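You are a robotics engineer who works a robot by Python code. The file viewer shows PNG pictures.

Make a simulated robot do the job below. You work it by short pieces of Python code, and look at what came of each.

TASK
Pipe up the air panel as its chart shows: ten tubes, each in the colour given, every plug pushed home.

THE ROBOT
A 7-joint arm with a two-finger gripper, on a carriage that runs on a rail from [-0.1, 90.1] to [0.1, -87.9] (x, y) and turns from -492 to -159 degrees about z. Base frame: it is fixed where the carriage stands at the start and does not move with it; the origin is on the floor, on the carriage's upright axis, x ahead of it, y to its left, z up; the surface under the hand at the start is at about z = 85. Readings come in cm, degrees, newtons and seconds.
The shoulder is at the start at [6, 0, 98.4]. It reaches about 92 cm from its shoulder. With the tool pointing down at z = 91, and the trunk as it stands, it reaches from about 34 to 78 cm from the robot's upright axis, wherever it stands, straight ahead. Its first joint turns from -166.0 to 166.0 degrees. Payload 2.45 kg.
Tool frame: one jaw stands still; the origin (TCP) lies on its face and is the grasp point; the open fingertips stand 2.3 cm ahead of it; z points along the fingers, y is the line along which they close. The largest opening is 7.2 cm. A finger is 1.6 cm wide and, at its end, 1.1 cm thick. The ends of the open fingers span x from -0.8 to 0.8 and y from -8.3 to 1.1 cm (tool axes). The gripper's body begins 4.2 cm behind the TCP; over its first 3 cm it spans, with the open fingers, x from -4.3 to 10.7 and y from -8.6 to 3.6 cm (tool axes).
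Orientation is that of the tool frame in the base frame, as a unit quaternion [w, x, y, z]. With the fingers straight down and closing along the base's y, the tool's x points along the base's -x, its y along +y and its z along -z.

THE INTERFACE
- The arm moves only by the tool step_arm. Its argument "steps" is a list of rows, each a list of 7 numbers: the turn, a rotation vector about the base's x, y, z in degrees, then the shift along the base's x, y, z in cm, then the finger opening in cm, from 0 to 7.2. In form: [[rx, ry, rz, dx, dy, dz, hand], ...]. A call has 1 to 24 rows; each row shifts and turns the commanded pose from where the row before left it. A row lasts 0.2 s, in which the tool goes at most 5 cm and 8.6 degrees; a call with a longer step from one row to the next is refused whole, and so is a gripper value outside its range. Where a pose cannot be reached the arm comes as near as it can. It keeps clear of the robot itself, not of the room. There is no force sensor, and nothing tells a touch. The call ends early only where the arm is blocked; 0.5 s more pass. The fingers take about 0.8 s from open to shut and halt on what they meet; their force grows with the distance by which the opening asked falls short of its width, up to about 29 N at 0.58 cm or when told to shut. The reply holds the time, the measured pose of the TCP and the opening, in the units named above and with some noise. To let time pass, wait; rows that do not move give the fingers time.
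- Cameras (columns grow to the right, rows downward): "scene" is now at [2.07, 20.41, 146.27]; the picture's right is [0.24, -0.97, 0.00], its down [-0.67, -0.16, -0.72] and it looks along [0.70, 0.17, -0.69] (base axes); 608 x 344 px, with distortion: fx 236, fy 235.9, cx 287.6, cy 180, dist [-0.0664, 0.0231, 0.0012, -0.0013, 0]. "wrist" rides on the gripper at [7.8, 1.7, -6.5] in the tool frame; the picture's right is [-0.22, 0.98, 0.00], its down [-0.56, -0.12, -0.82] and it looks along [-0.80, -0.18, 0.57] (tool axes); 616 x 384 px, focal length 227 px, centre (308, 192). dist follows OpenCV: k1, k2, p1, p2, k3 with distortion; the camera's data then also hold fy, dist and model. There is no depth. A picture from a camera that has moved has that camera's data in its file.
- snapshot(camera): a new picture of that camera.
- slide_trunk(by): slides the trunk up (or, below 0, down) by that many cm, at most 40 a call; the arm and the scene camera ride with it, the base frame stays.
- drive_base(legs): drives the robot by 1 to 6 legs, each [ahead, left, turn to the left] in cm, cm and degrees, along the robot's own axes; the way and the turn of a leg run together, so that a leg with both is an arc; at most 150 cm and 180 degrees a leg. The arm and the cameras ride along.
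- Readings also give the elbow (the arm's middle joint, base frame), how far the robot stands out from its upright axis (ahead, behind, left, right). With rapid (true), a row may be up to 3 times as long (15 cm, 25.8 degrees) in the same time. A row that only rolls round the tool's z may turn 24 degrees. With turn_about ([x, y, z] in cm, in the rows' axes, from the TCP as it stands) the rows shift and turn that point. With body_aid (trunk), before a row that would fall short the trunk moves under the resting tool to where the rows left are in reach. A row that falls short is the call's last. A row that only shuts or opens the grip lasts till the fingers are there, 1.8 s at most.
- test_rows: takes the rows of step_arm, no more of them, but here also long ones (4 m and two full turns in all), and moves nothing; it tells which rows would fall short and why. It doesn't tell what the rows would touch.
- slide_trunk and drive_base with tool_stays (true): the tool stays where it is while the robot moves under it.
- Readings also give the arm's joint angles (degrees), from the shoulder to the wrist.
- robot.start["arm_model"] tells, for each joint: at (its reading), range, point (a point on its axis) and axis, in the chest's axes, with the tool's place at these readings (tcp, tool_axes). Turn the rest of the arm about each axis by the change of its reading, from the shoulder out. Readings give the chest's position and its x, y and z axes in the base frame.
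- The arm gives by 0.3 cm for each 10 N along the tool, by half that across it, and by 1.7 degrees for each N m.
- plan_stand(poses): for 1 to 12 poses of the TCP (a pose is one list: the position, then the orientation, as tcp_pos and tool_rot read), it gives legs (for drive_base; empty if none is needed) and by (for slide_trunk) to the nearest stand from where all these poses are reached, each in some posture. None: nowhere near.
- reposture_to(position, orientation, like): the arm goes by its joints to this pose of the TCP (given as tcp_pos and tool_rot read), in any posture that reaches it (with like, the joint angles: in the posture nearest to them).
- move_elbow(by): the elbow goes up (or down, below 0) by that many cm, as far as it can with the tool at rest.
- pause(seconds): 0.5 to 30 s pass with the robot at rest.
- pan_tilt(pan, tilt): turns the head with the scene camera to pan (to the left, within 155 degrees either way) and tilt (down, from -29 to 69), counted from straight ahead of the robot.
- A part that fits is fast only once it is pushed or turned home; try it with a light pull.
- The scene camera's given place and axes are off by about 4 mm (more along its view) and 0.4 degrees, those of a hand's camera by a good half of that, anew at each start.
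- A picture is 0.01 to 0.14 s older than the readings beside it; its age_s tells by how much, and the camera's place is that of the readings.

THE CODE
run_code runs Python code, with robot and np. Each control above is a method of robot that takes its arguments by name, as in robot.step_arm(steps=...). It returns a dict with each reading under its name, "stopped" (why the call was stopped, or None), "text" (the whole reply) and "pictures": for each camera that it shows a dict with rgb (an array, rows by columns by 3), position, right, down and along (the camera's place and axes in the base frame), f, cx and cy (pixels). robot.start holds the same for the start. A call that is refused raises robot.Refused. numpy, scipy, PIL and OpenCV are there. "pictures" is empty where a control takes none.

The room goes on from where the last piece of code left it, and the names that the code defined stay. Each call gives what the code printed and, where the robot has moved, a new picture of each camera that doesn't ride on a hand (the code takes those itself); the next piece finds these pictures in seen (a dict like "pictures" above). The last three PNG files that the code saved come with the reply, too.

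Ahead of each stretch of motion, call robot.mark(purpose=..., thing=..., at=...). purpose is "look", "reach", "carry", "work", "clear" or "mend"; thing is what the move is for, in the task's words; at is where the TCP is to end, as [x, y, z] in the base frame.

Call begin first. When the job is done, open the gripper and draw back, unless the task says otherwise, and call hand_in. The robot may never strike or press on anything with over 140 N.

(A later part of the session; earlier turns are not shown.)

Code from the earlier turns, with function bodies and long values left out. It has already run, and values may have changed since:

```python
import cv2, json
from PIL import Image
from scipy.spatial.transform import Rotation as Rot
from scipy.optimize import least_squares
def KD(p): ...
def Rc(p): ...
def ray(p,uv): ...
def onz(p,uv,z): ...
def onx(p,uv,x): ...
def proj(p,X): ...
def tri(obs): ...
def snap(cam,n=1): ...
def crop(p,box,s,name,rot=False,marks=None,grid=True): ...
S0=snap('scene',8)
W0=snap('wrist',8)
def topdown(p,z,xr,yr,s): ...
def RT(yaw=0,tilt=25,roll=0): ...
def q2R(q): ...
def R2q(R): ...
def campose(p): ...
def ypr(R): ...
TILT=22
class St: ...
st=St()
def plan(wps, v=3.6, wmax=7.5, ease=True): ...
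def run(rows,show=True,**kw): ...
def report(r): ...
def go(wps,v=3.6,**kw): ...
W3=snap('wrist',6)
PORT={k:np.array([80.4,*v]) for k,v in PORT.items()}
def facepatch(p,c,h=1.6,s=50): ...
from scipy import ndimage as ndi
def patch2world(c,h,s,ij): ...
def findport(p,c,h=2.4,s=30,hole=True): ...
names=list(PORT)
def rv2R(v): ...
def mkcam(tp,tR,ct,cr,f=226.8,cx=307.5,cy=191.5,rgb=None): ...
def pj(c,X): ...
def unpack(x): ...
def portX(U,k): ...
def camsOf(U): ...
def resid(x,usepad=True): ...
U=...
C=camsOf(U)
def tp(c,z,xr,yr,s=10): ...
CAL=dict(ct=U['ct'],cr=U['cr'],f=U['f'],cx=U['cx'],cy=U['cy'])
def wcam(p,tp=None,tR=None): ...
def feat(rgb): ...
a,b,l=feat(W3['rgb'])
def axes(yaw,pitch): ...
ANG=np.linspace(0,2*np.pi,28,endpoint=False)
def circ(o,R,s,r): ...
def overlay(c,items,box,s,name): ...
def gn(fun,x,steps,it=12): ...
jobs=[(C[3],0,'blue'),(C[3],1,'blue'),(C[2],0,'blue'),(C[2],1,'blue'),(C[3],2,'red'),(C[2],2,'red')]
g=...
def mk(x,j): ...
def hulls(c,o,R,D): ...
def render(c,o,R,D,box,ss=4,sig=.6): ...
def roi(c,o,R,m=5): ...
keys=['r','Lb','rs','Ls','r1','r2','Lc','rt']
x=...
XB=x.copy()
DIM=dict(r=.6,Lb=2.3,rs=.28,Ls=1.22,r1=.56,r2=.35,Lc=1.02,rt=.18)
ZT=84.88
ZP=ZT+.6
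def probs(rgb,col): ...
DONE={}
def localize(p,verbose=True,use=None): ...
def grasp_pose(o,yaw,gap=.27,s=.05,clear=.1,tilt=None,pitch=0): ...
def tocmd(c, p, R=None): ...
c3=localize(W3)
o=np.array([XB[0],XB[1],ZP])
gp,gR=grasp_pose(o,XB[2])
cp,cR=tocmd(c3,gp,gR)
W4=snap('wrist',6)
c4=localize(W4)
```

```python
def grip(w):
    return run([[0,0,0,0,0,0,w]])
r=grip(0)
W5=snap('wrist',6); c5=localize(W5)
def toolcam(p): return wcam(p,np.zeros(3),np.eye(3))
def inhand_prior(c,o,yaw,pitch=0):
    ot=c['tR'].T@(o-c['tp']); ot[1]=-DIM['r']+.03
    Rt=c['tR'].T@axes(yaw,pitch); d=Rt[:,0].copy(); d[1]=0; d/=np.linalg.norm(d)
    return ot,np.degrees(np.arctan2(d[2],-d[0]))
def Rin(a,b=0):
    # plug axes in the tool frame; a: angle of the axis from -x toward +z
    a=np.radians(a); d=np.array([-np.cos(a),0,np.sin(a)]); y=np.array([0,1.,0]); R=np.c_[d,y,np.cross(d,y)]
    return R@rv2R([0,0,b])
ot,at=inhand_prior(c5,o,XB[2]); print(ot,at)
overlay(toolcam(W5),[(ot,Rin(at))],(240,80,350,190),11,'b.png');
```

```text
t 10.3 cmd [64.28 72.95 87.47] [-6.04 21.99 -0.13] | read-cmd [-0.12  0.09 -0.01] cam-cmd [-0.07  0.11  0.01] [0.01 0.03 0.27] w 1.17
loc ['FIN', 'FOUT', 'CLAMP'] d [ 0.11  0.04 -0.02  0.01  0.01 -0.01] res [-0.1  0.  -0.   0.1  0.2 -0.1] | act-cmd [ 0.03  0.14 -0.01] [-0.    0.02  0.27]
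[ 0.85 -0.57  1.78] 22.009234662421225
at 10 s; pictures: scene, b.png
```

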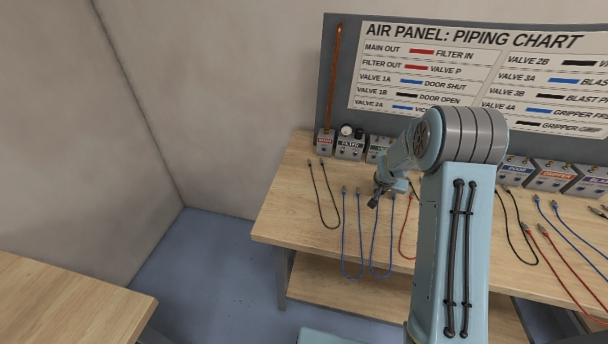

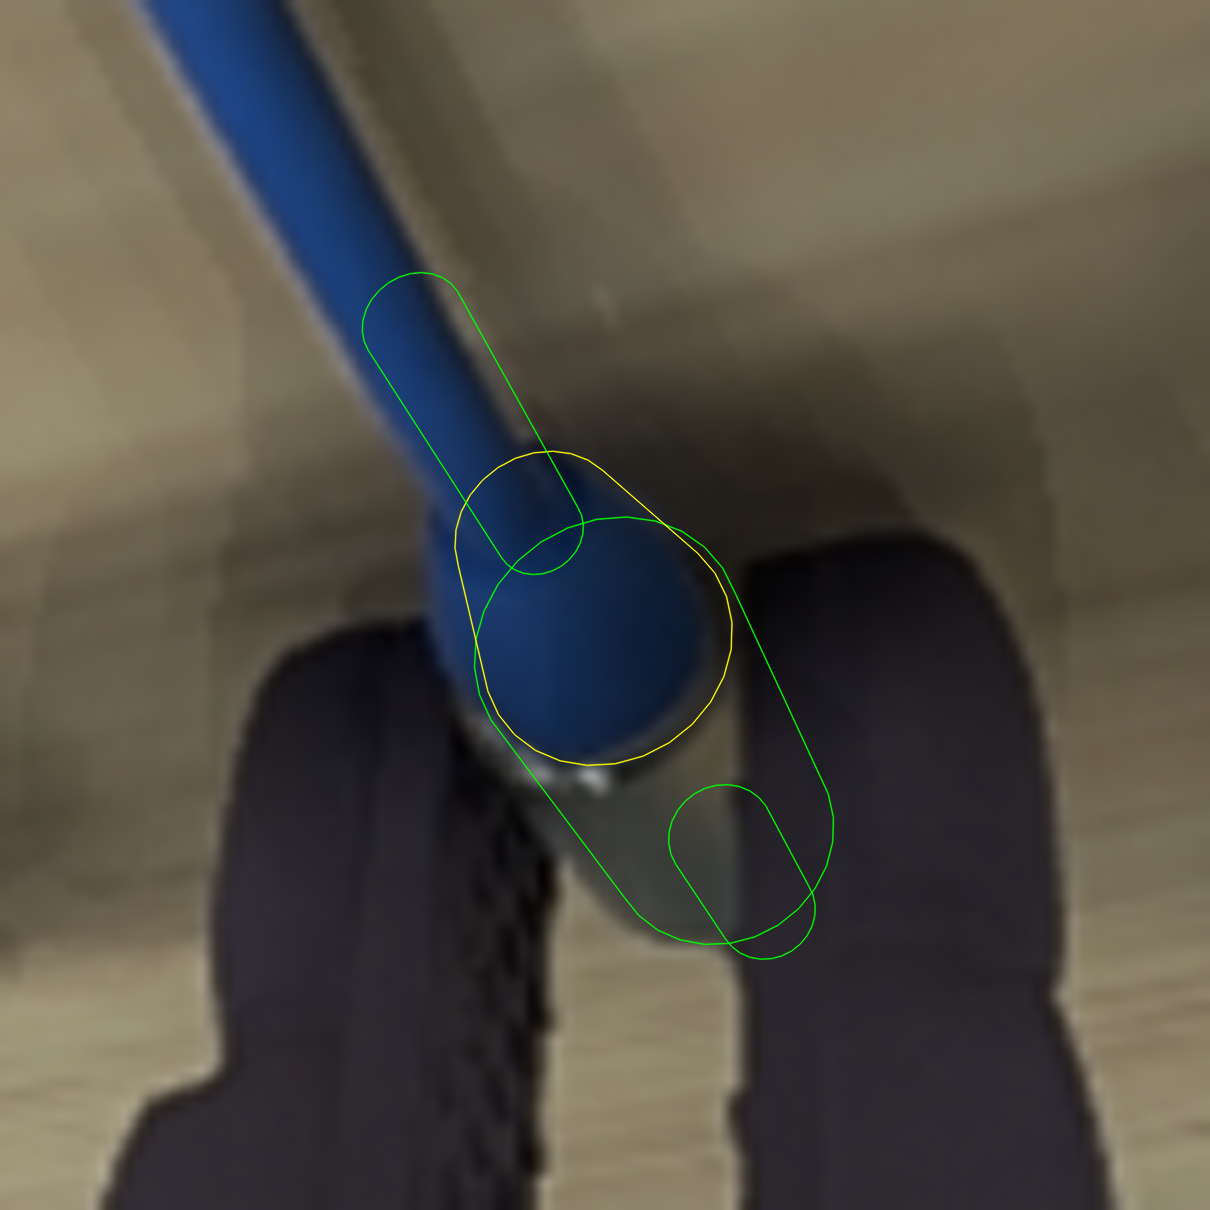

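```python
def probs_h(rgb,col):
    f=ndi.gaussian_filter(rgb.astype(np.float32),(.5,.5,0)); s=f.sum(-1)+20; cl=lambda t:np.clip(t,0,1)
    a=(f[...,0]-f[...,2])/s; b=(f[...,0]-f[...,1])/s; l=s/3; pur=(f[...,0]+f[...,2]-2*f[...,1])/s
    if col=='blue': boot=cl((-.03-a)/.2)
    elif col=='red': boot=cl((b-.05)/.22)
    else: boot=cl((42-l)/16)*cl((.07-a)/.04)*cl((.035-pur)/.03)
    metal=cl((.093-a)/.045)*(1-boot)*cl((.02-pur)/.04)
    return metal,boot
m,b=probs_h(W5['rgb'],'blue')
crop((np.dstack([m,m*.5+b*.5,b])*255).astype(np.uint8),(240,80,350,190),8,'a.png')
BOXH=(268,108,312,176)
def fit_hand(p,col,ot,at,wm=1.0,show='b.png',sa=2.0):
    c=toolcam(p); x0,y0,x1,y1=BOXH
    T=[m[y0:y1,x0:x1] for m in probs_h(p['rgb'],col)]
    V,Uu=np.mgrid[y0:y1,x0:x1]; ok=~((Uu>=305)&(V>=127))
    okm=ok&(V>=150)
    d=Rin(at)[:,0]; n=Rin(at)[:,2]
    def pose(x): return ot+d*x[0]+np.array([0,x[1],0])+n*x[2],Rin(at+x[3],x[4])
    def fun(x):
        m,b=render(c,*pose(x),DIM,BOXH)
        return np.r_[wm*((m-T[0])*okm).ravel(),((b-T[1])*ok*(V>114)).ravel(),3*x[0]/.08,3*x[1]/.2,3*x[2]/.2,3*x[3]/sa,3*x[4]/.6]
    x,cst=gn(fun,np.zeros(5),[.04,.02,.02,.6,.6],15)
    o,R=pose(x); print('hand fit',x,round(cst,1),'o',o,'tip',o+R[:,0]*(DIM['Lb']+DIM['Ls']))
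    if show: overlay(c,[(o,R)],(250,95,340,185),10,show)
    return o,R
DIM.update(r=.62,r1=.58,r2=.36)
oh,Rh=fit_hand(W5,'blue',ot,at)
```

```text
hand fit [-0.01 -0.14 -0.05 -0.66 -0.09] 43.0 o [ 0.88 -0.71  1.83] tip [-2.4  -0.71  3.11]
at 10 s; pictures: a.png, b.png
```

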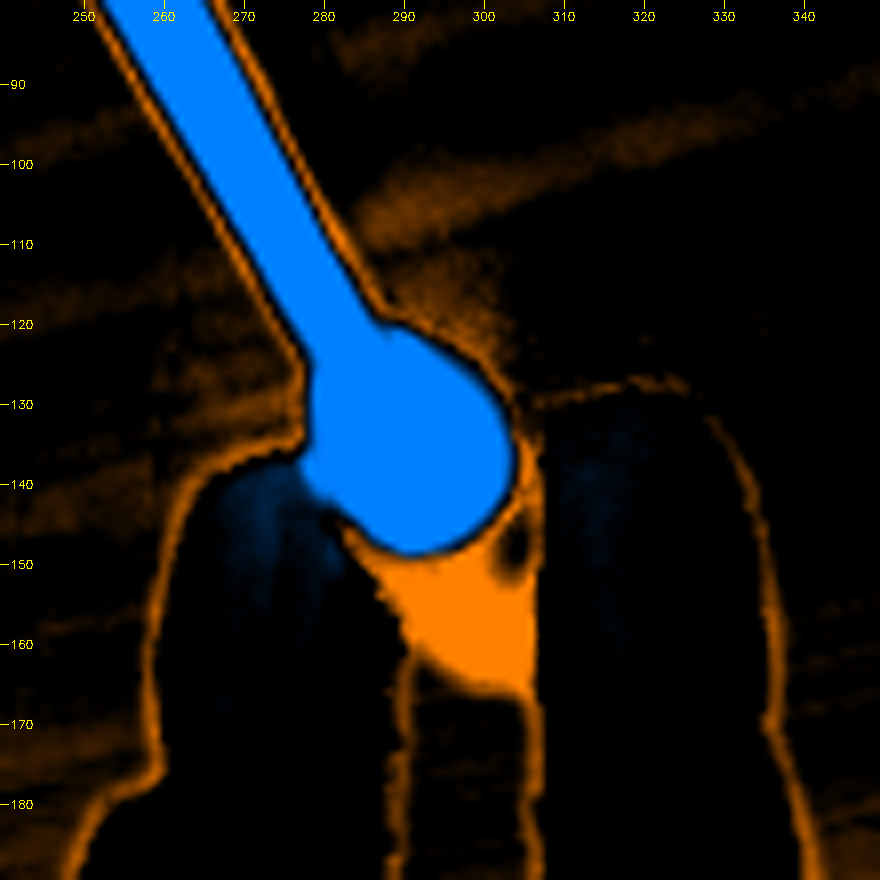

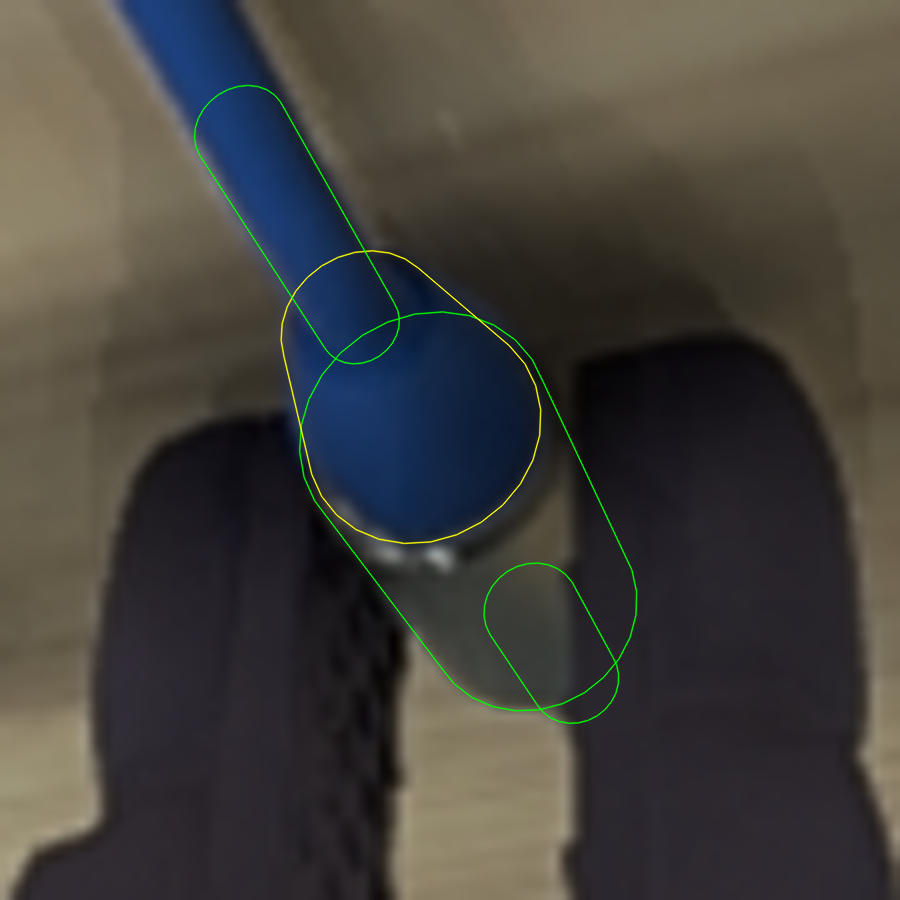

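```python
LT=DIM['Lb']+DIM['Ls']
def port_pose(k,oh,Rh,dx):
    # tool pose with the plug's tip dx ahead of the ring's front
    R=Rh.T.copy(); tip=oh+Rh[:,0]*LT
    return PORT[k]+[dx,0,0]-R@tip,R
def show_port(c,k,oh,Rh,name='b.png',box=(250,100,370,200),s=9):
    x0,y0,x1,y1=box
    im=overlay(c,[(c['tp']+c['tR']@oh,c['tR']@Rh)],box,s,None)
    for dx,rr in((0,.85),(.35,.3)):
        q=((pj(c,circ(PORT[k],np.eye(3),dx,rr))-[x0,y0]+.5)*s-.5)*16
        cv2.polylines(im,[q.round().astype(np.int32)],True,(255,0,255),1,cv2.LINE_AA,4)
    if name: Image.fromarray(im).save(name)
    return im
def tiperr(c,k,oh,Rh):
    tip=c['tp']+c['tR']@(oh+Rh[:,0]*LT); d=c['tR']@Rh[:,0]
    print('tip-port',tip-PORT[k],'yaw,pitch',np.degrees([np.arctan2(d[1],d[0]),np.arcsin(d[2])])); return tip-PORT[k]
tp_,tR_=port_pose('CLAMP',oh,Rh,-.8); cp,cR=tocmd(c5,tp_,tR_); print(tp_,ypr(tR_))
robot.mark(purpose='carry',thing='blue tube plug to VICE CLAMP',at=tp_.round(1).tolist())
r=go([(st.p+[1.5,0.2,3.0],None,None),(cp+[-3,0,0.2],cR,None),(cp,cR,None)],v=2.5)
W6=snap('wrist',6); c6=localize(W6)
tiperr(c6,'CLAMP',oh,Rh); show_port(c6,'CLAMP',oh,Rh)
crop(W6,(0,0,616,260),3,'a.png')
S=snap('scene',4); crop(S,(290,110,470,290),6,'c.png')
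```

```text
[76.68 75.55 90.88] [ 0.09 21.35  0.  ]
t 12.6 cmd [76.65 75.4  90.9 ] [ 0.09 21.3  -0.27] | read-cmd [-0.19  0.12  0.05] cam-cmd [ 0.03  0.2  -0.07] [ 0.21 -0.11  0.11] w 1.17
loc ['FIN', 'FOUT', 'VOPEN', 'P'] d [ 0.03 -0.07  0.07 -0.11 -0.01 -0.06] res [-0.1 -0.1 -0.   0.1  0.3  0.1 -0.2  0. ] | act-cmd [ 0.07  0.13 -0.01] [ 0.15 -0.11  0.  ]
tip-port [-0.77 -0.01  0.  ] yaw,pitch [ 0.15 -0.16]
at 13 s; pictures: scene, b.png, a.png, c.png
```

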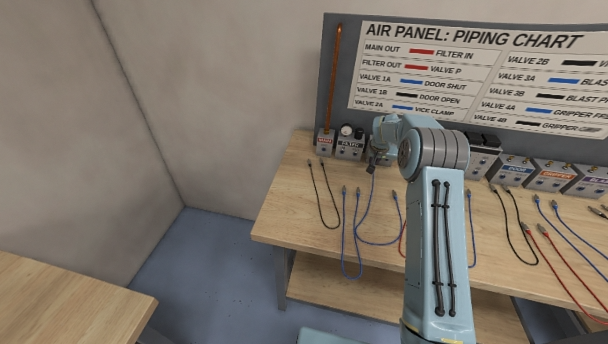

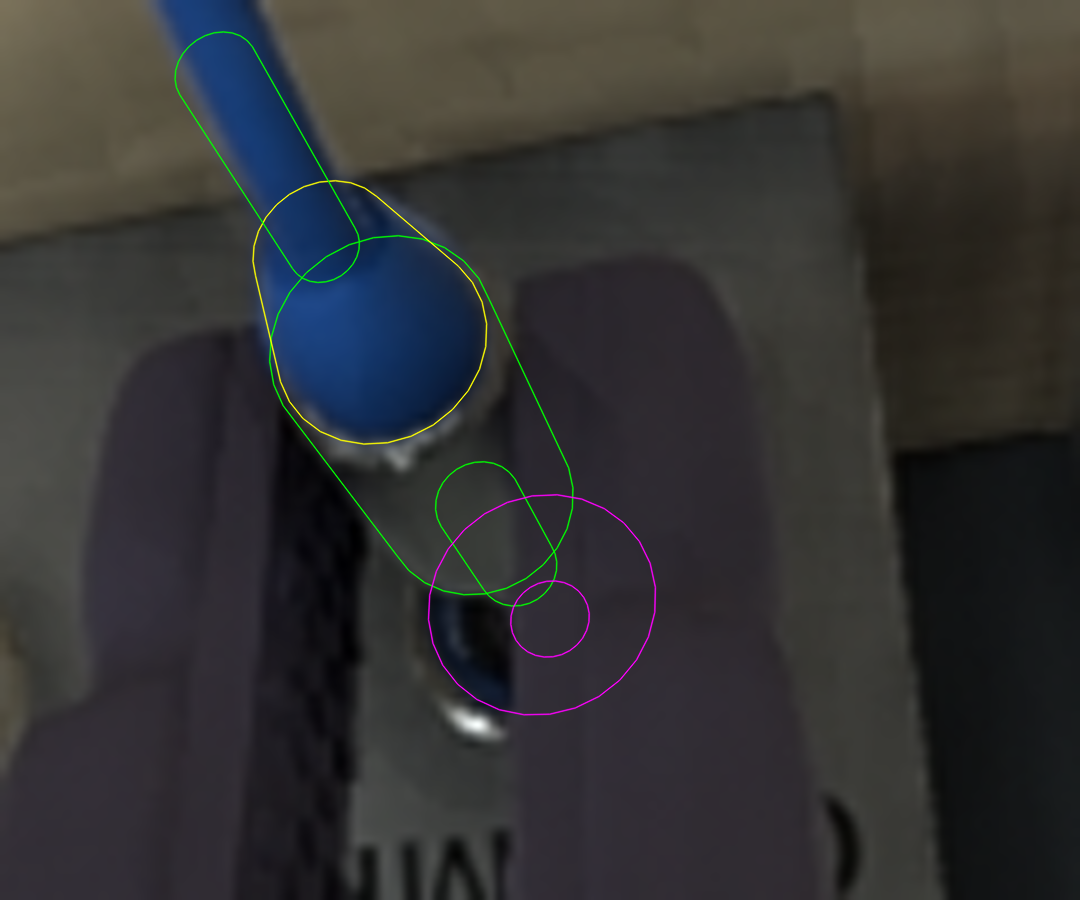

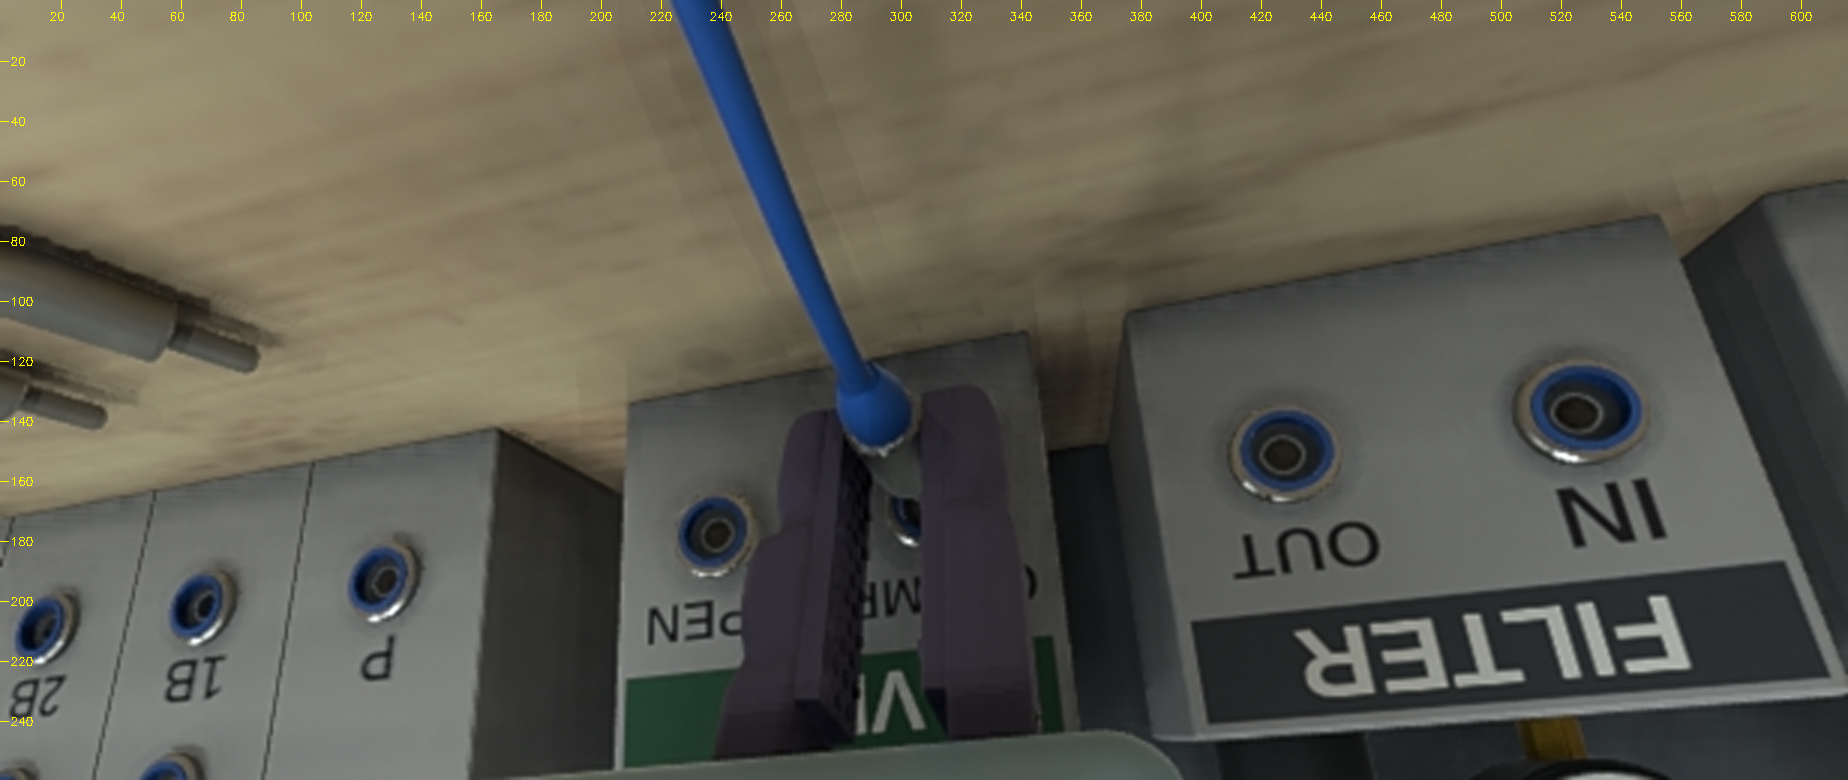

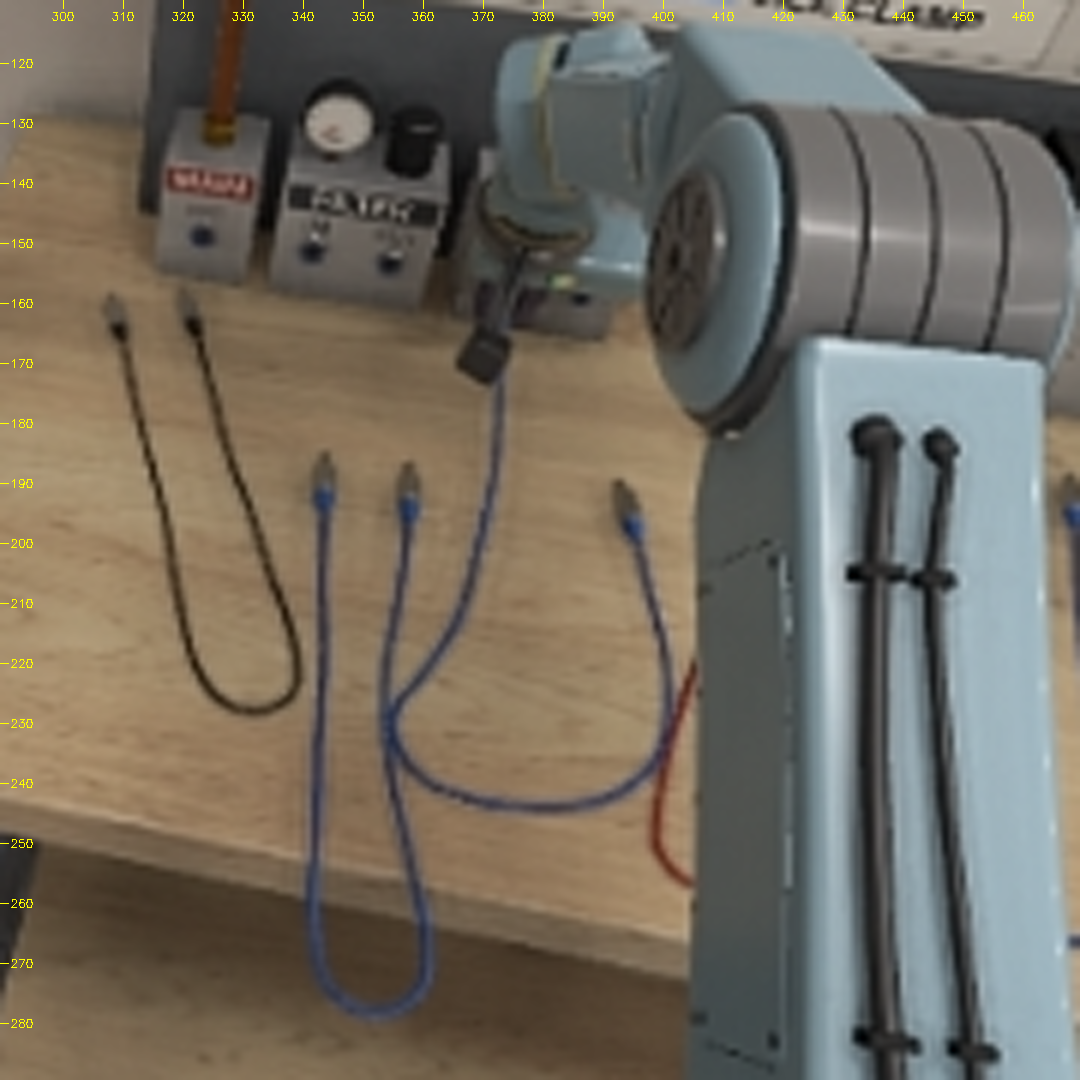

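```python
def push(d,n=None,lat=(0,0)):
    n=n or max(1,int(np.ceil(abs(d)/.45)))
    return run([[0,0,0,d/n,lat[0]/n,lat[1]/n,st.w]]*n)
robot.mark(purpose='work',thing='blue tube plug into VICE CLAMP',at=[79.2,75.55,90.9])
push(1.9)
W7=snap('wrist',6); c7=localize(W7); tiperr(c7,'CLAMP',oh,Rh); show_port(c7,'CLAMP',oh,Rh)
o2,R2=fit_hand(W7,'blue',oh,at-.66,wm=0,show=None,sa=.5)
o2,R2=fit_hand(W6,'blue',oh,at-.66,wm=0,show=None,sa=.5)
crop(W7,(0,0,616,260),3,'a.png')
```

```text
t 13.9 cmd [78.55 75.4  90.9 ] [ 0.09 21.3  -0.27] | read-cmd [-0.38 -0.07  0.13] cam-cmd [-0.18  0.13 -0.01] [ 0.03 -0.61 -0.04] w 1.17
loc ['FIN', 'FOUT', 'VOPEN', 'P'] d [ 0.06  0.01  0.05  0.01 -0.   -0.04] res [ 0.  -0.  -0.1  0.   0.2  0.  -0.1 -0. ] | act-cmd [-0.12  0.14  0.04] [-0.   -0.61 -0.03]
tip-port [ 0.93 -0.01  0.02] yaw,pitch [-0.01 -0.66]
hand fit [ 0.   -0.01 -0.01 -0.01 -0.07] 87.4 o [ 0.88 -0.71  1.84] tip [-2.4  -0.72  3.12]
hand fit [ 0.01 -0.   -0.02 -0.03 -0.1 ] 42.3 o [ 0.88 -0.71  1.85] tip [-2.4  -0.71  3.13]
at 15 s; pictures: scene, b.png, a.png
```

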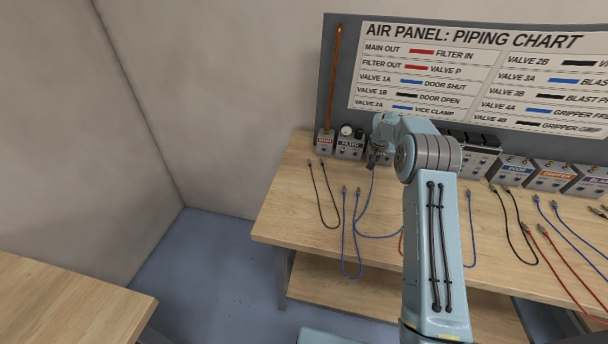

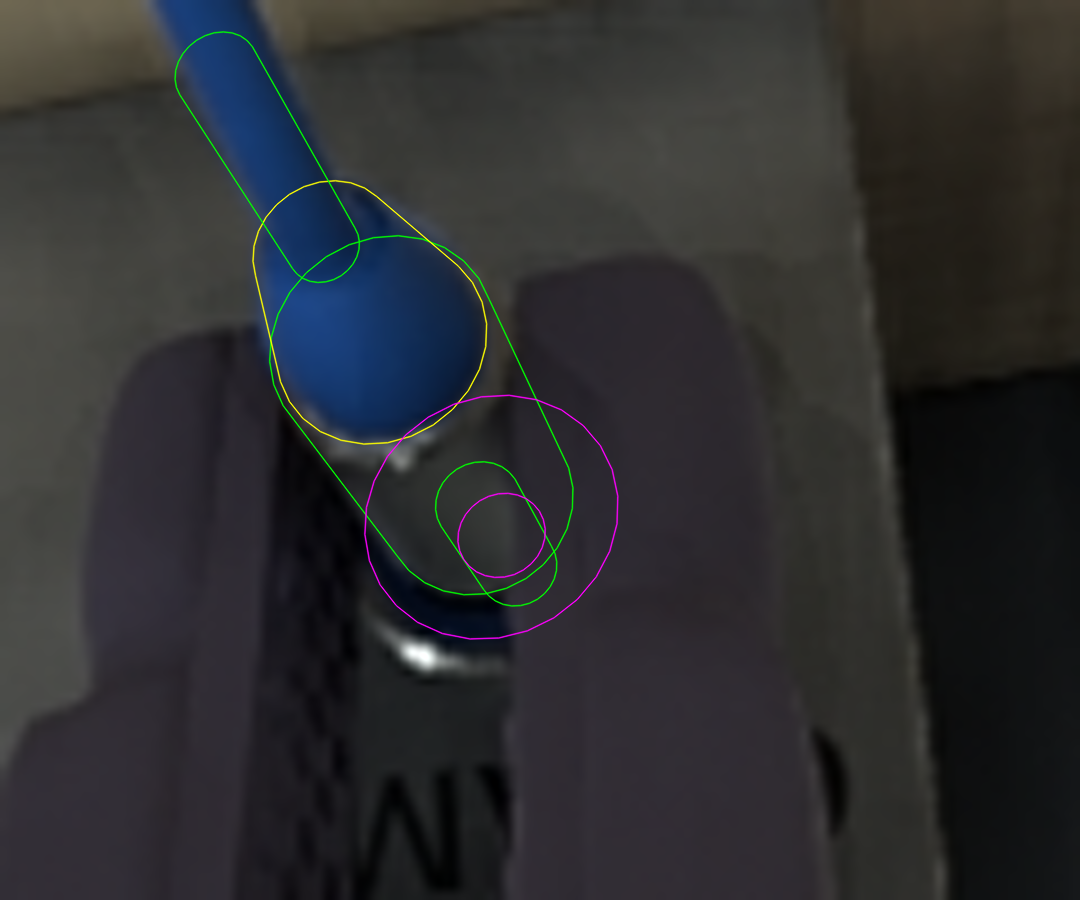

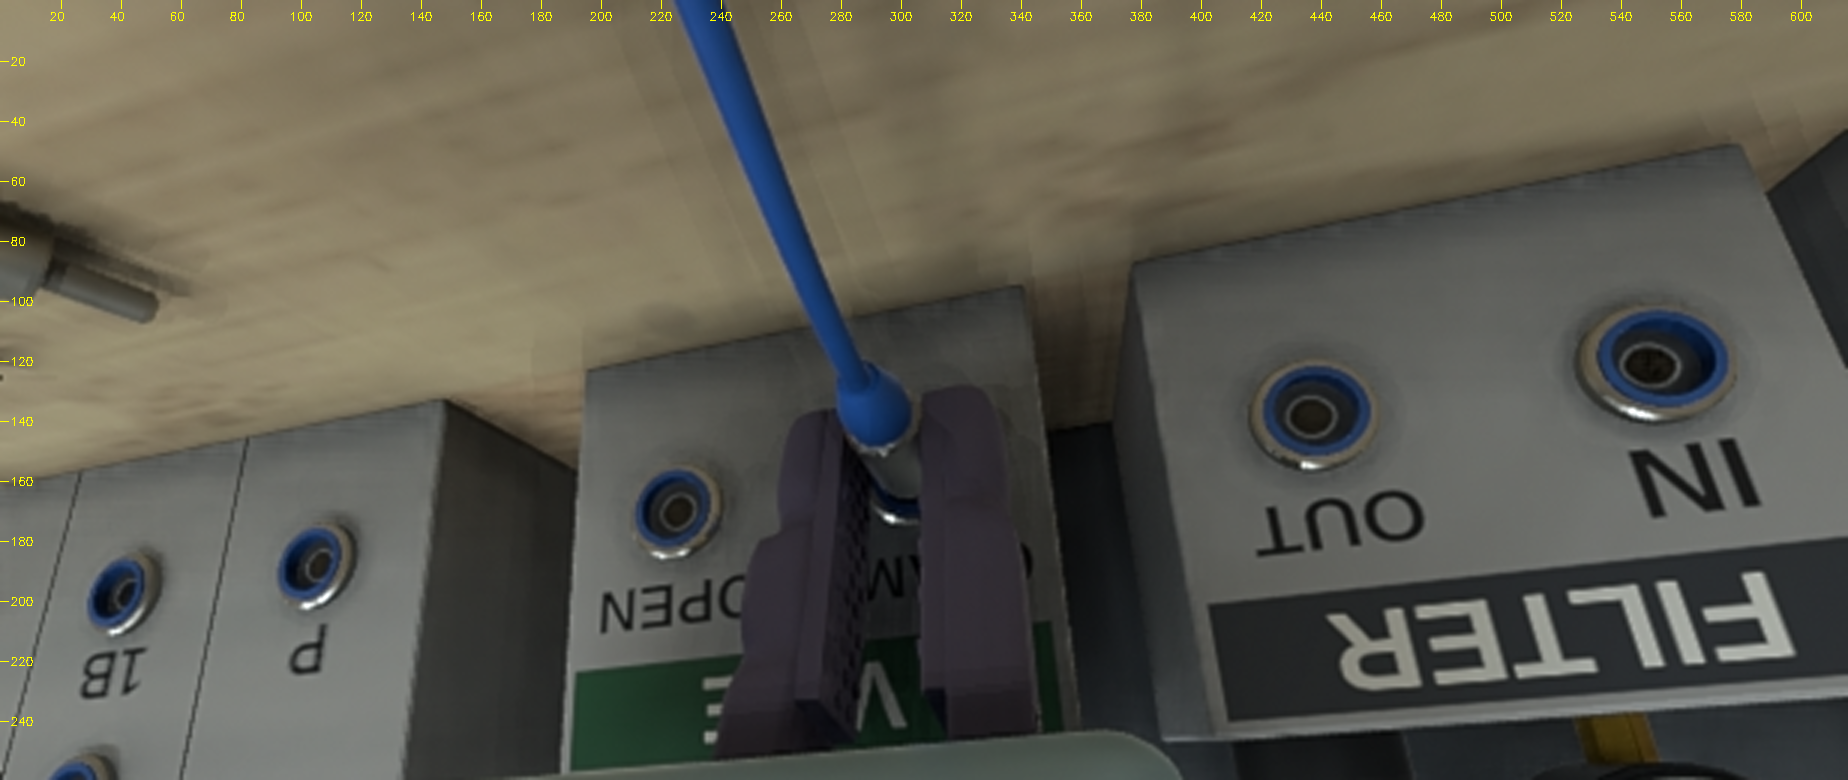

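```python
push(.7,2)
W8=snap('wrist',6); c8=localize(W8); tiperr(c8,'CLAMP',oh,Rh); show_port(c8,'CLAMP',oh,Rh)
o2,R2=fit_hand(W8,'blue',oh,at-.66,wm=0,show=None,sa=.5)
```

```text
t 15.2 cmd [79.25 75.4  90.9 ] [ 0.09 21.3  -0.27] | read-cmd [-0.49  0.14  0.1 ] cam-cmd [-0.29  0.08 -0.02] [ 0.07 -0.65  0.02] w 1.17
loc ['FIN', 'FOUT', 'VOPEN'] d [ 0.03  0.05  0.04 -0.03 -0.    0.02] res [-0.  -0.   0.   0.   0.   0.1] | act-cmd [-0.26  0.13  0.02] [ 0.09 -0.65 -0.  ]
tip-port [ 1.48 -0.02 -0.  ] yaw,pitch [ 0.09 -0.7 ]
hand fit [ 0.   -0.01 -0.01 -0.01 -0.07] 114.6 o [ 0.88 -0.71  1.84] tip [-2.4  -0.72  3.12]
at 15 s; pictures: scene, b.png
```

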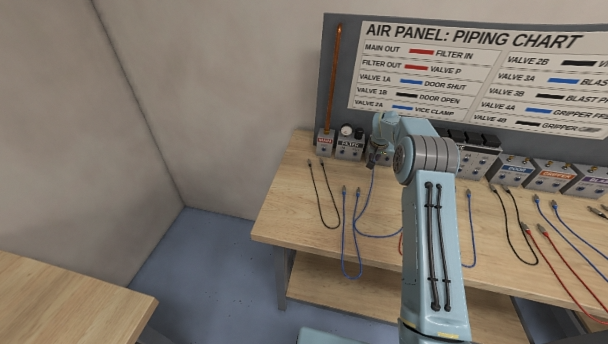

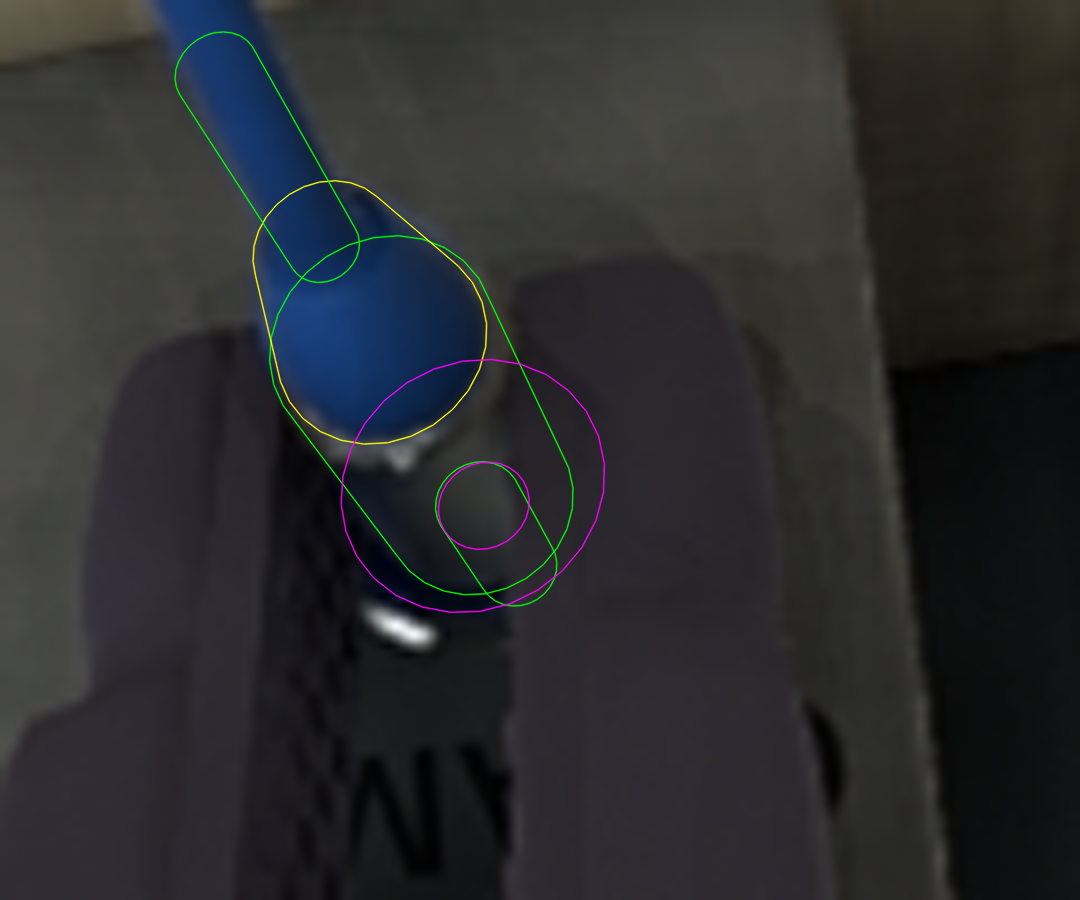

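```python
push(.4,1)
W9=snap('wrist',6); c9=localize(W9); tiperr(c9,'CLAMP',oh,Rh); show_port(c9,'CLAMP',oh,Rh)
o2,R2=fit_hand(W9,'blue',oh,at-.66,wm=0,show=None,sa=.5)
def boot_shift(pa,pb):
    # picture shift of the boot between two wrist pictures
    x0,y0,x1,y1=278,120,304,149
    A=pa['rgb'].astype(np.float32);B=pb['rgb'].astype(np.float32)
    return A,B
crop(W9,(250,100,370,200),9,'a.png')
```

```text
t 15.9 cmd [79.65 75.4  90.9 ] [ 0.09 21.3  -0.27] | read-cmd [-0.73  0.02 -0.05] cam-cmd [-0.75  0.03  0.06] [-0.17 -1.12  0.05] w 1.17
loc ['FIN', 'FOUT', 'VOPEN'] d [ 0.15  0.11 -0.02  0.   -0.    0.02] res [ 0.  -0.  -0.   0.   0.1 -0. ] | act-cmd [-0.6   0.13  0.04] [-0.15 -1.12  0.06]
tip-port [ 1.52 -0.02 -0.01] yaw,pitch [-0.16 -1.17]
hand fit [ 0.   -0.01 -0.03 -0.01 -0.05] 103.2 o [ 0.88 -0.72  1.85] tip [-2.39 -0.72  3.13]
at 16 s; pictures: scene, b.png, a.png
```

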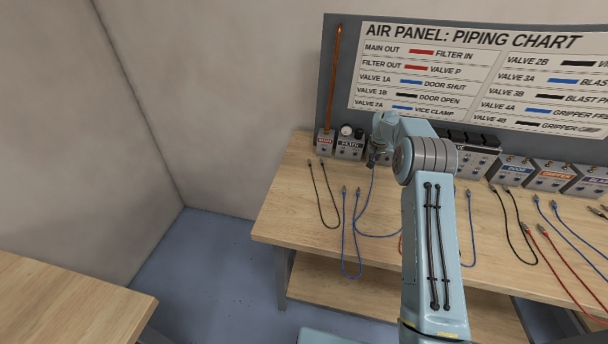

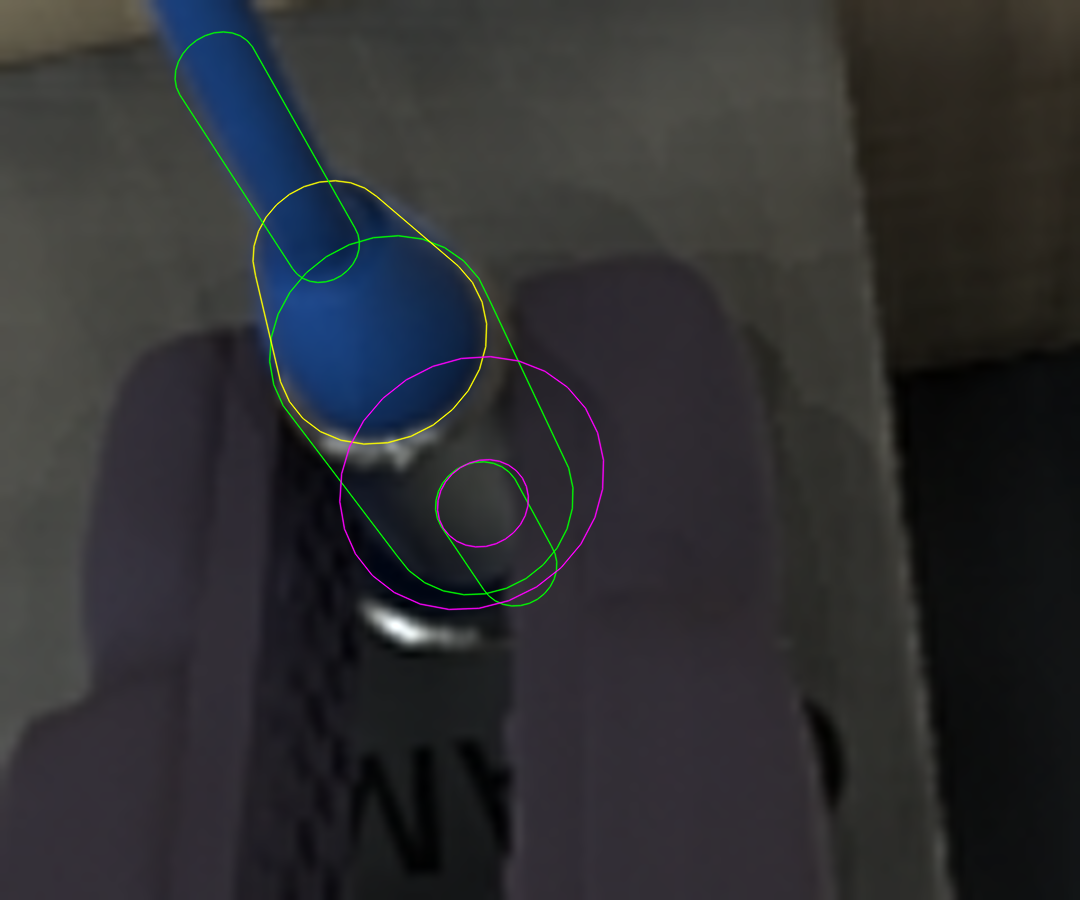

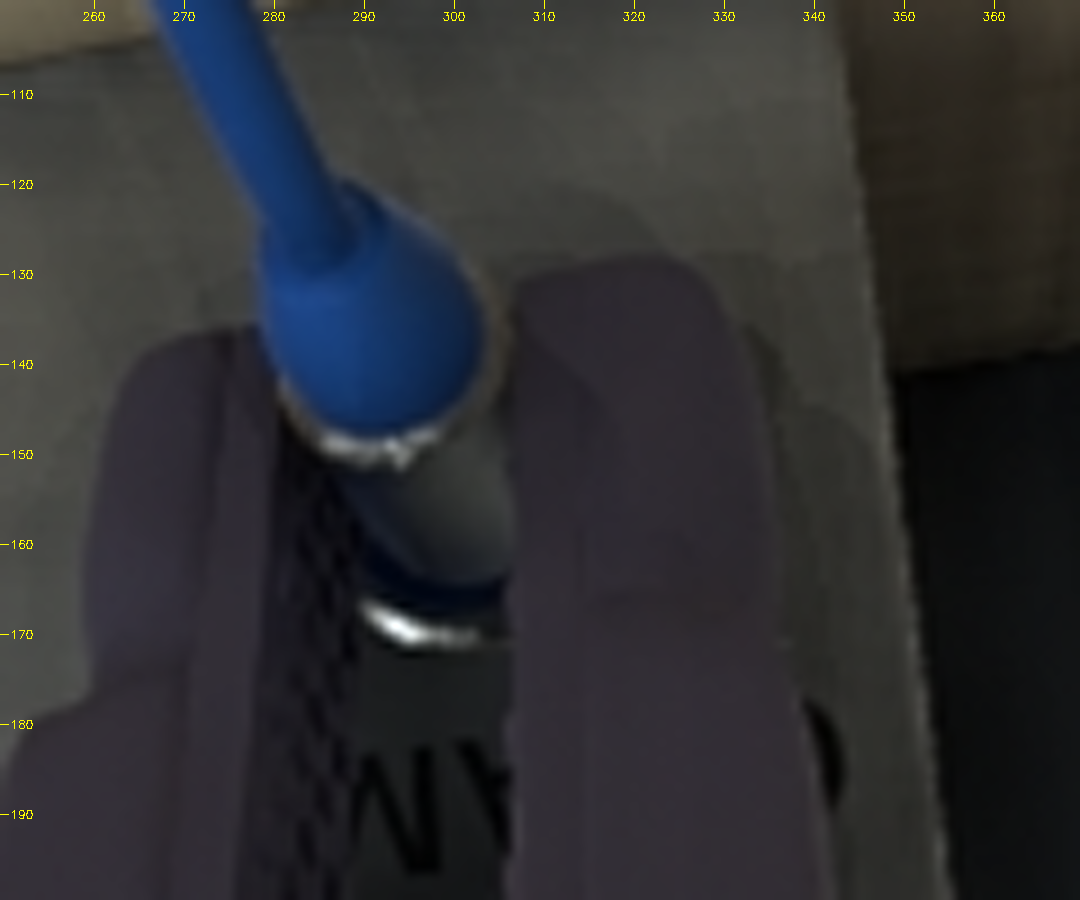

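```python
for c in (c6,c7,c9):
  for k in ('FIN','FOUT','VOPEN','P'):
    f=findport(c,PORT[k],h=1.6)
    if f and 'hole' in f:
        o_,d_=ray(c,f['hole']); A=np.c_[d_,[-1,0,0]]; t_=np.linalg.lstsq(A,PORT[k]-o_,rcond=None)[0]; print(k,round(t_[1],2),end='; ')
print()
push(-.92,2)
W10=snap('wrist',6); c10=localize(W10); tiperr(c10,'CLAMP',oh,Rh); show_port(c10,'CLAMP',oh,Rh)
o2,R2=fit_hand(W10,'blue',oh,at-.66,wm=0,show=None,sa=.5)
```

```text
FIN 0.25; FOUT 0.24; VOPEN 0.22; P -0.26; FIN 0.25; FOUT 0.25; VOPEN 0.24; P -0.24; FIN 0.25; FOUT 0.25; VOPEN 0.26; P -0.18; 
t 16.6 cmd [78.73 75.4  90.9 ] [ 0.09 21.3  -0.27] | read-cmd [ 0.1   0.02 -0.12] cam-cmd [ 0.24  0.13 -0.06] [0.36 0.13 0.  ] w 1.17
loc ['FIN', 'FOUT', 'VOPEN', 'P'] d [ 0.02 -0.01  0.04 -0.04 -0.   -0.09] res [-0.  -0.  -0.  -0.   0.3  0.1 -0.2 -0. ] | act-cmd [ 0.26  0.11 -0.02] [ 0.27  0.13 -0.04]
tip-port [ 1.51 -0.03  0.  ] yaw,pitch [0.27 0.08]
hand fit [ 0.   -0.02 -0.03 -0.01 -0.06] 101.9 o [ 0.89 -0.72  1.85] tip [-2.39 -0.72  3.13]
at 17 s; pictures: scene, b.png
```

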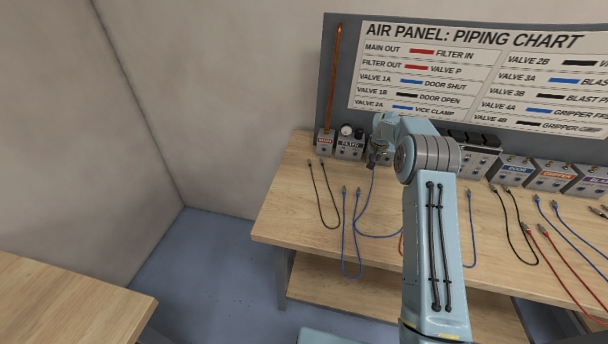

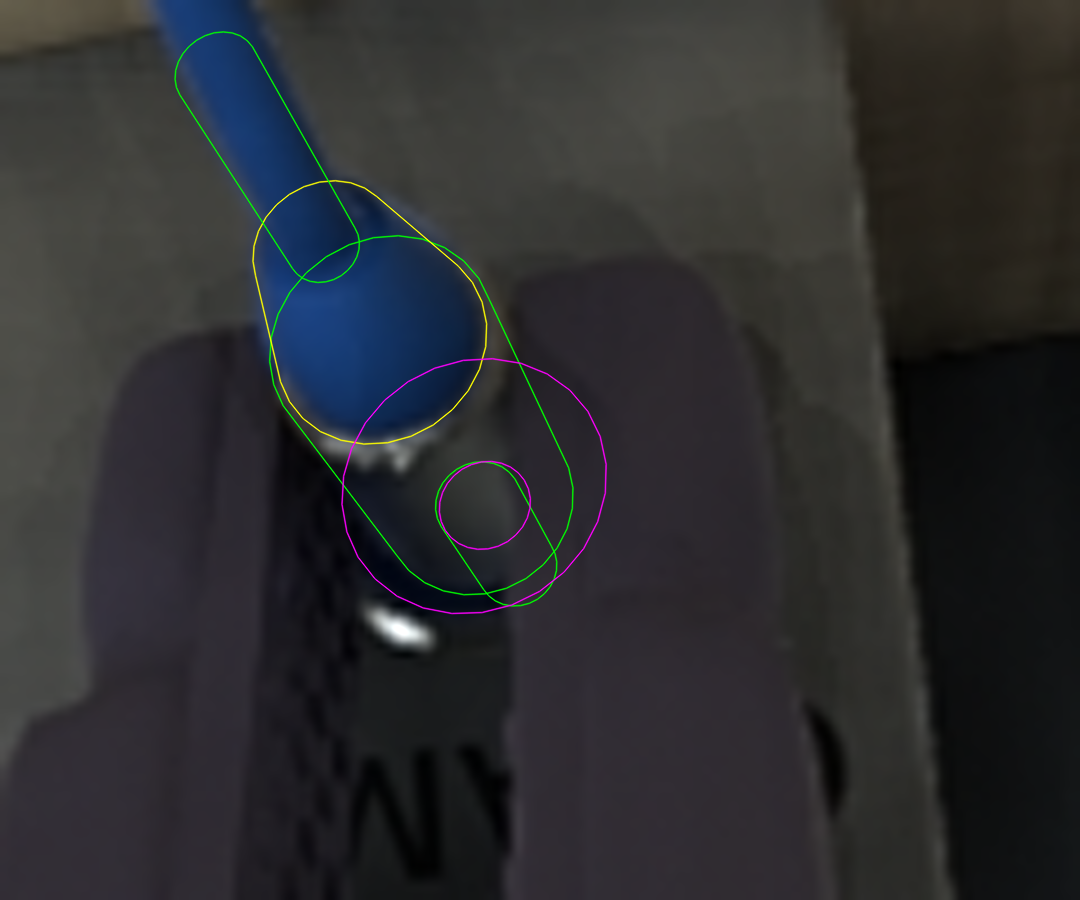

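```python
DONE['CLAMP']='blue'
ct_=toolcam(W0)
for uv in [(110,266),(200,257),(300,248),(365,244),(90,275),(390,255),(37,360),(417,360)]:
    print(uv,onz(ct_,uv,-4.2),onz(ct_,uv,-4.5))
tp0,tR0=campose(W0)
def S2t(uv): 
    o,d=ray(S0,uv); return tR0.T@(o-tp0),tR0.T@d
for n,uv,x in [('topright',(588.5,97),1.9),('botright',(574,113.5),1.9),('topright far',(572,87),-1.9),('left',(493,98),-1.9),('leftbot',(501,108),1.9),('leftbot',(501,108),-1.9)]:
    o,d=S2t(uv); print(n,o+d*(x-o[0])/d[0])
# flange radius and height from its outline
for z in (-7.2,-7.6,-8,-8.4):
    q=proj(S0,np.array([[4.3*np.cos(t),4.3*np.sin(t),z] for t in np.linspace(0,6.28,60)])@tR0.T+tp0); print(z,q[q[:,0].argmin()],q[q[:,0].argmax()])
crop(W0,(0,200,616,384),3,'a.png')
```

```text
(110, 266) [ 1.91 -6.53 -4.2 ] [ 2.71 -5.45 -4.5 ]
(200, 257) [ 2.06 -3.01 -4.2 ] [ 2.84 -2.39 -4.5 ]
(300, 248) [ 2.13  0.14 -4.2 ] [ 2.89  0.35 -4.5 ]
(365, 244) [ 2.03  1.9  -4.2 ] [ 2.81  1.87 -4.5 ]
(90, 275) [ 1.15 -8.32 -4.2 ] [ 2.04 -7.01 -4.5 ]
(390, 255) [ 1.    2.61 -4.2 ] [ 1.91  2.49 -4.5 ]
(37, 360) [59.8  80.14 -4.2 ] [53.   69.85 -4.5 ]
(417, 360) [84.04 -9.61 -4.2 ] [74.07 -8.13 -4.5 ]
topright [ 1.9  -7.19 -7.27]
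botright [ 1.9  -7.43 -4.68]
topright far [-1.9  -7.25 -7.35]
left [-1.9   2.53 -4.42]
leftbot [ 1.9   2.66 -4.36]
leftbot [-1.9   0.32 -2.81]
-7.2 [494.05  82.28] [560.57  95.98]
-7.6 [495.48  79.88] [562.89  93.36]
-8 [496.93  77.45] [565.26  90.69]
-8.4 [498.4   74.99] [567.7   87.96]
at 17 s; pictures: a.png
```

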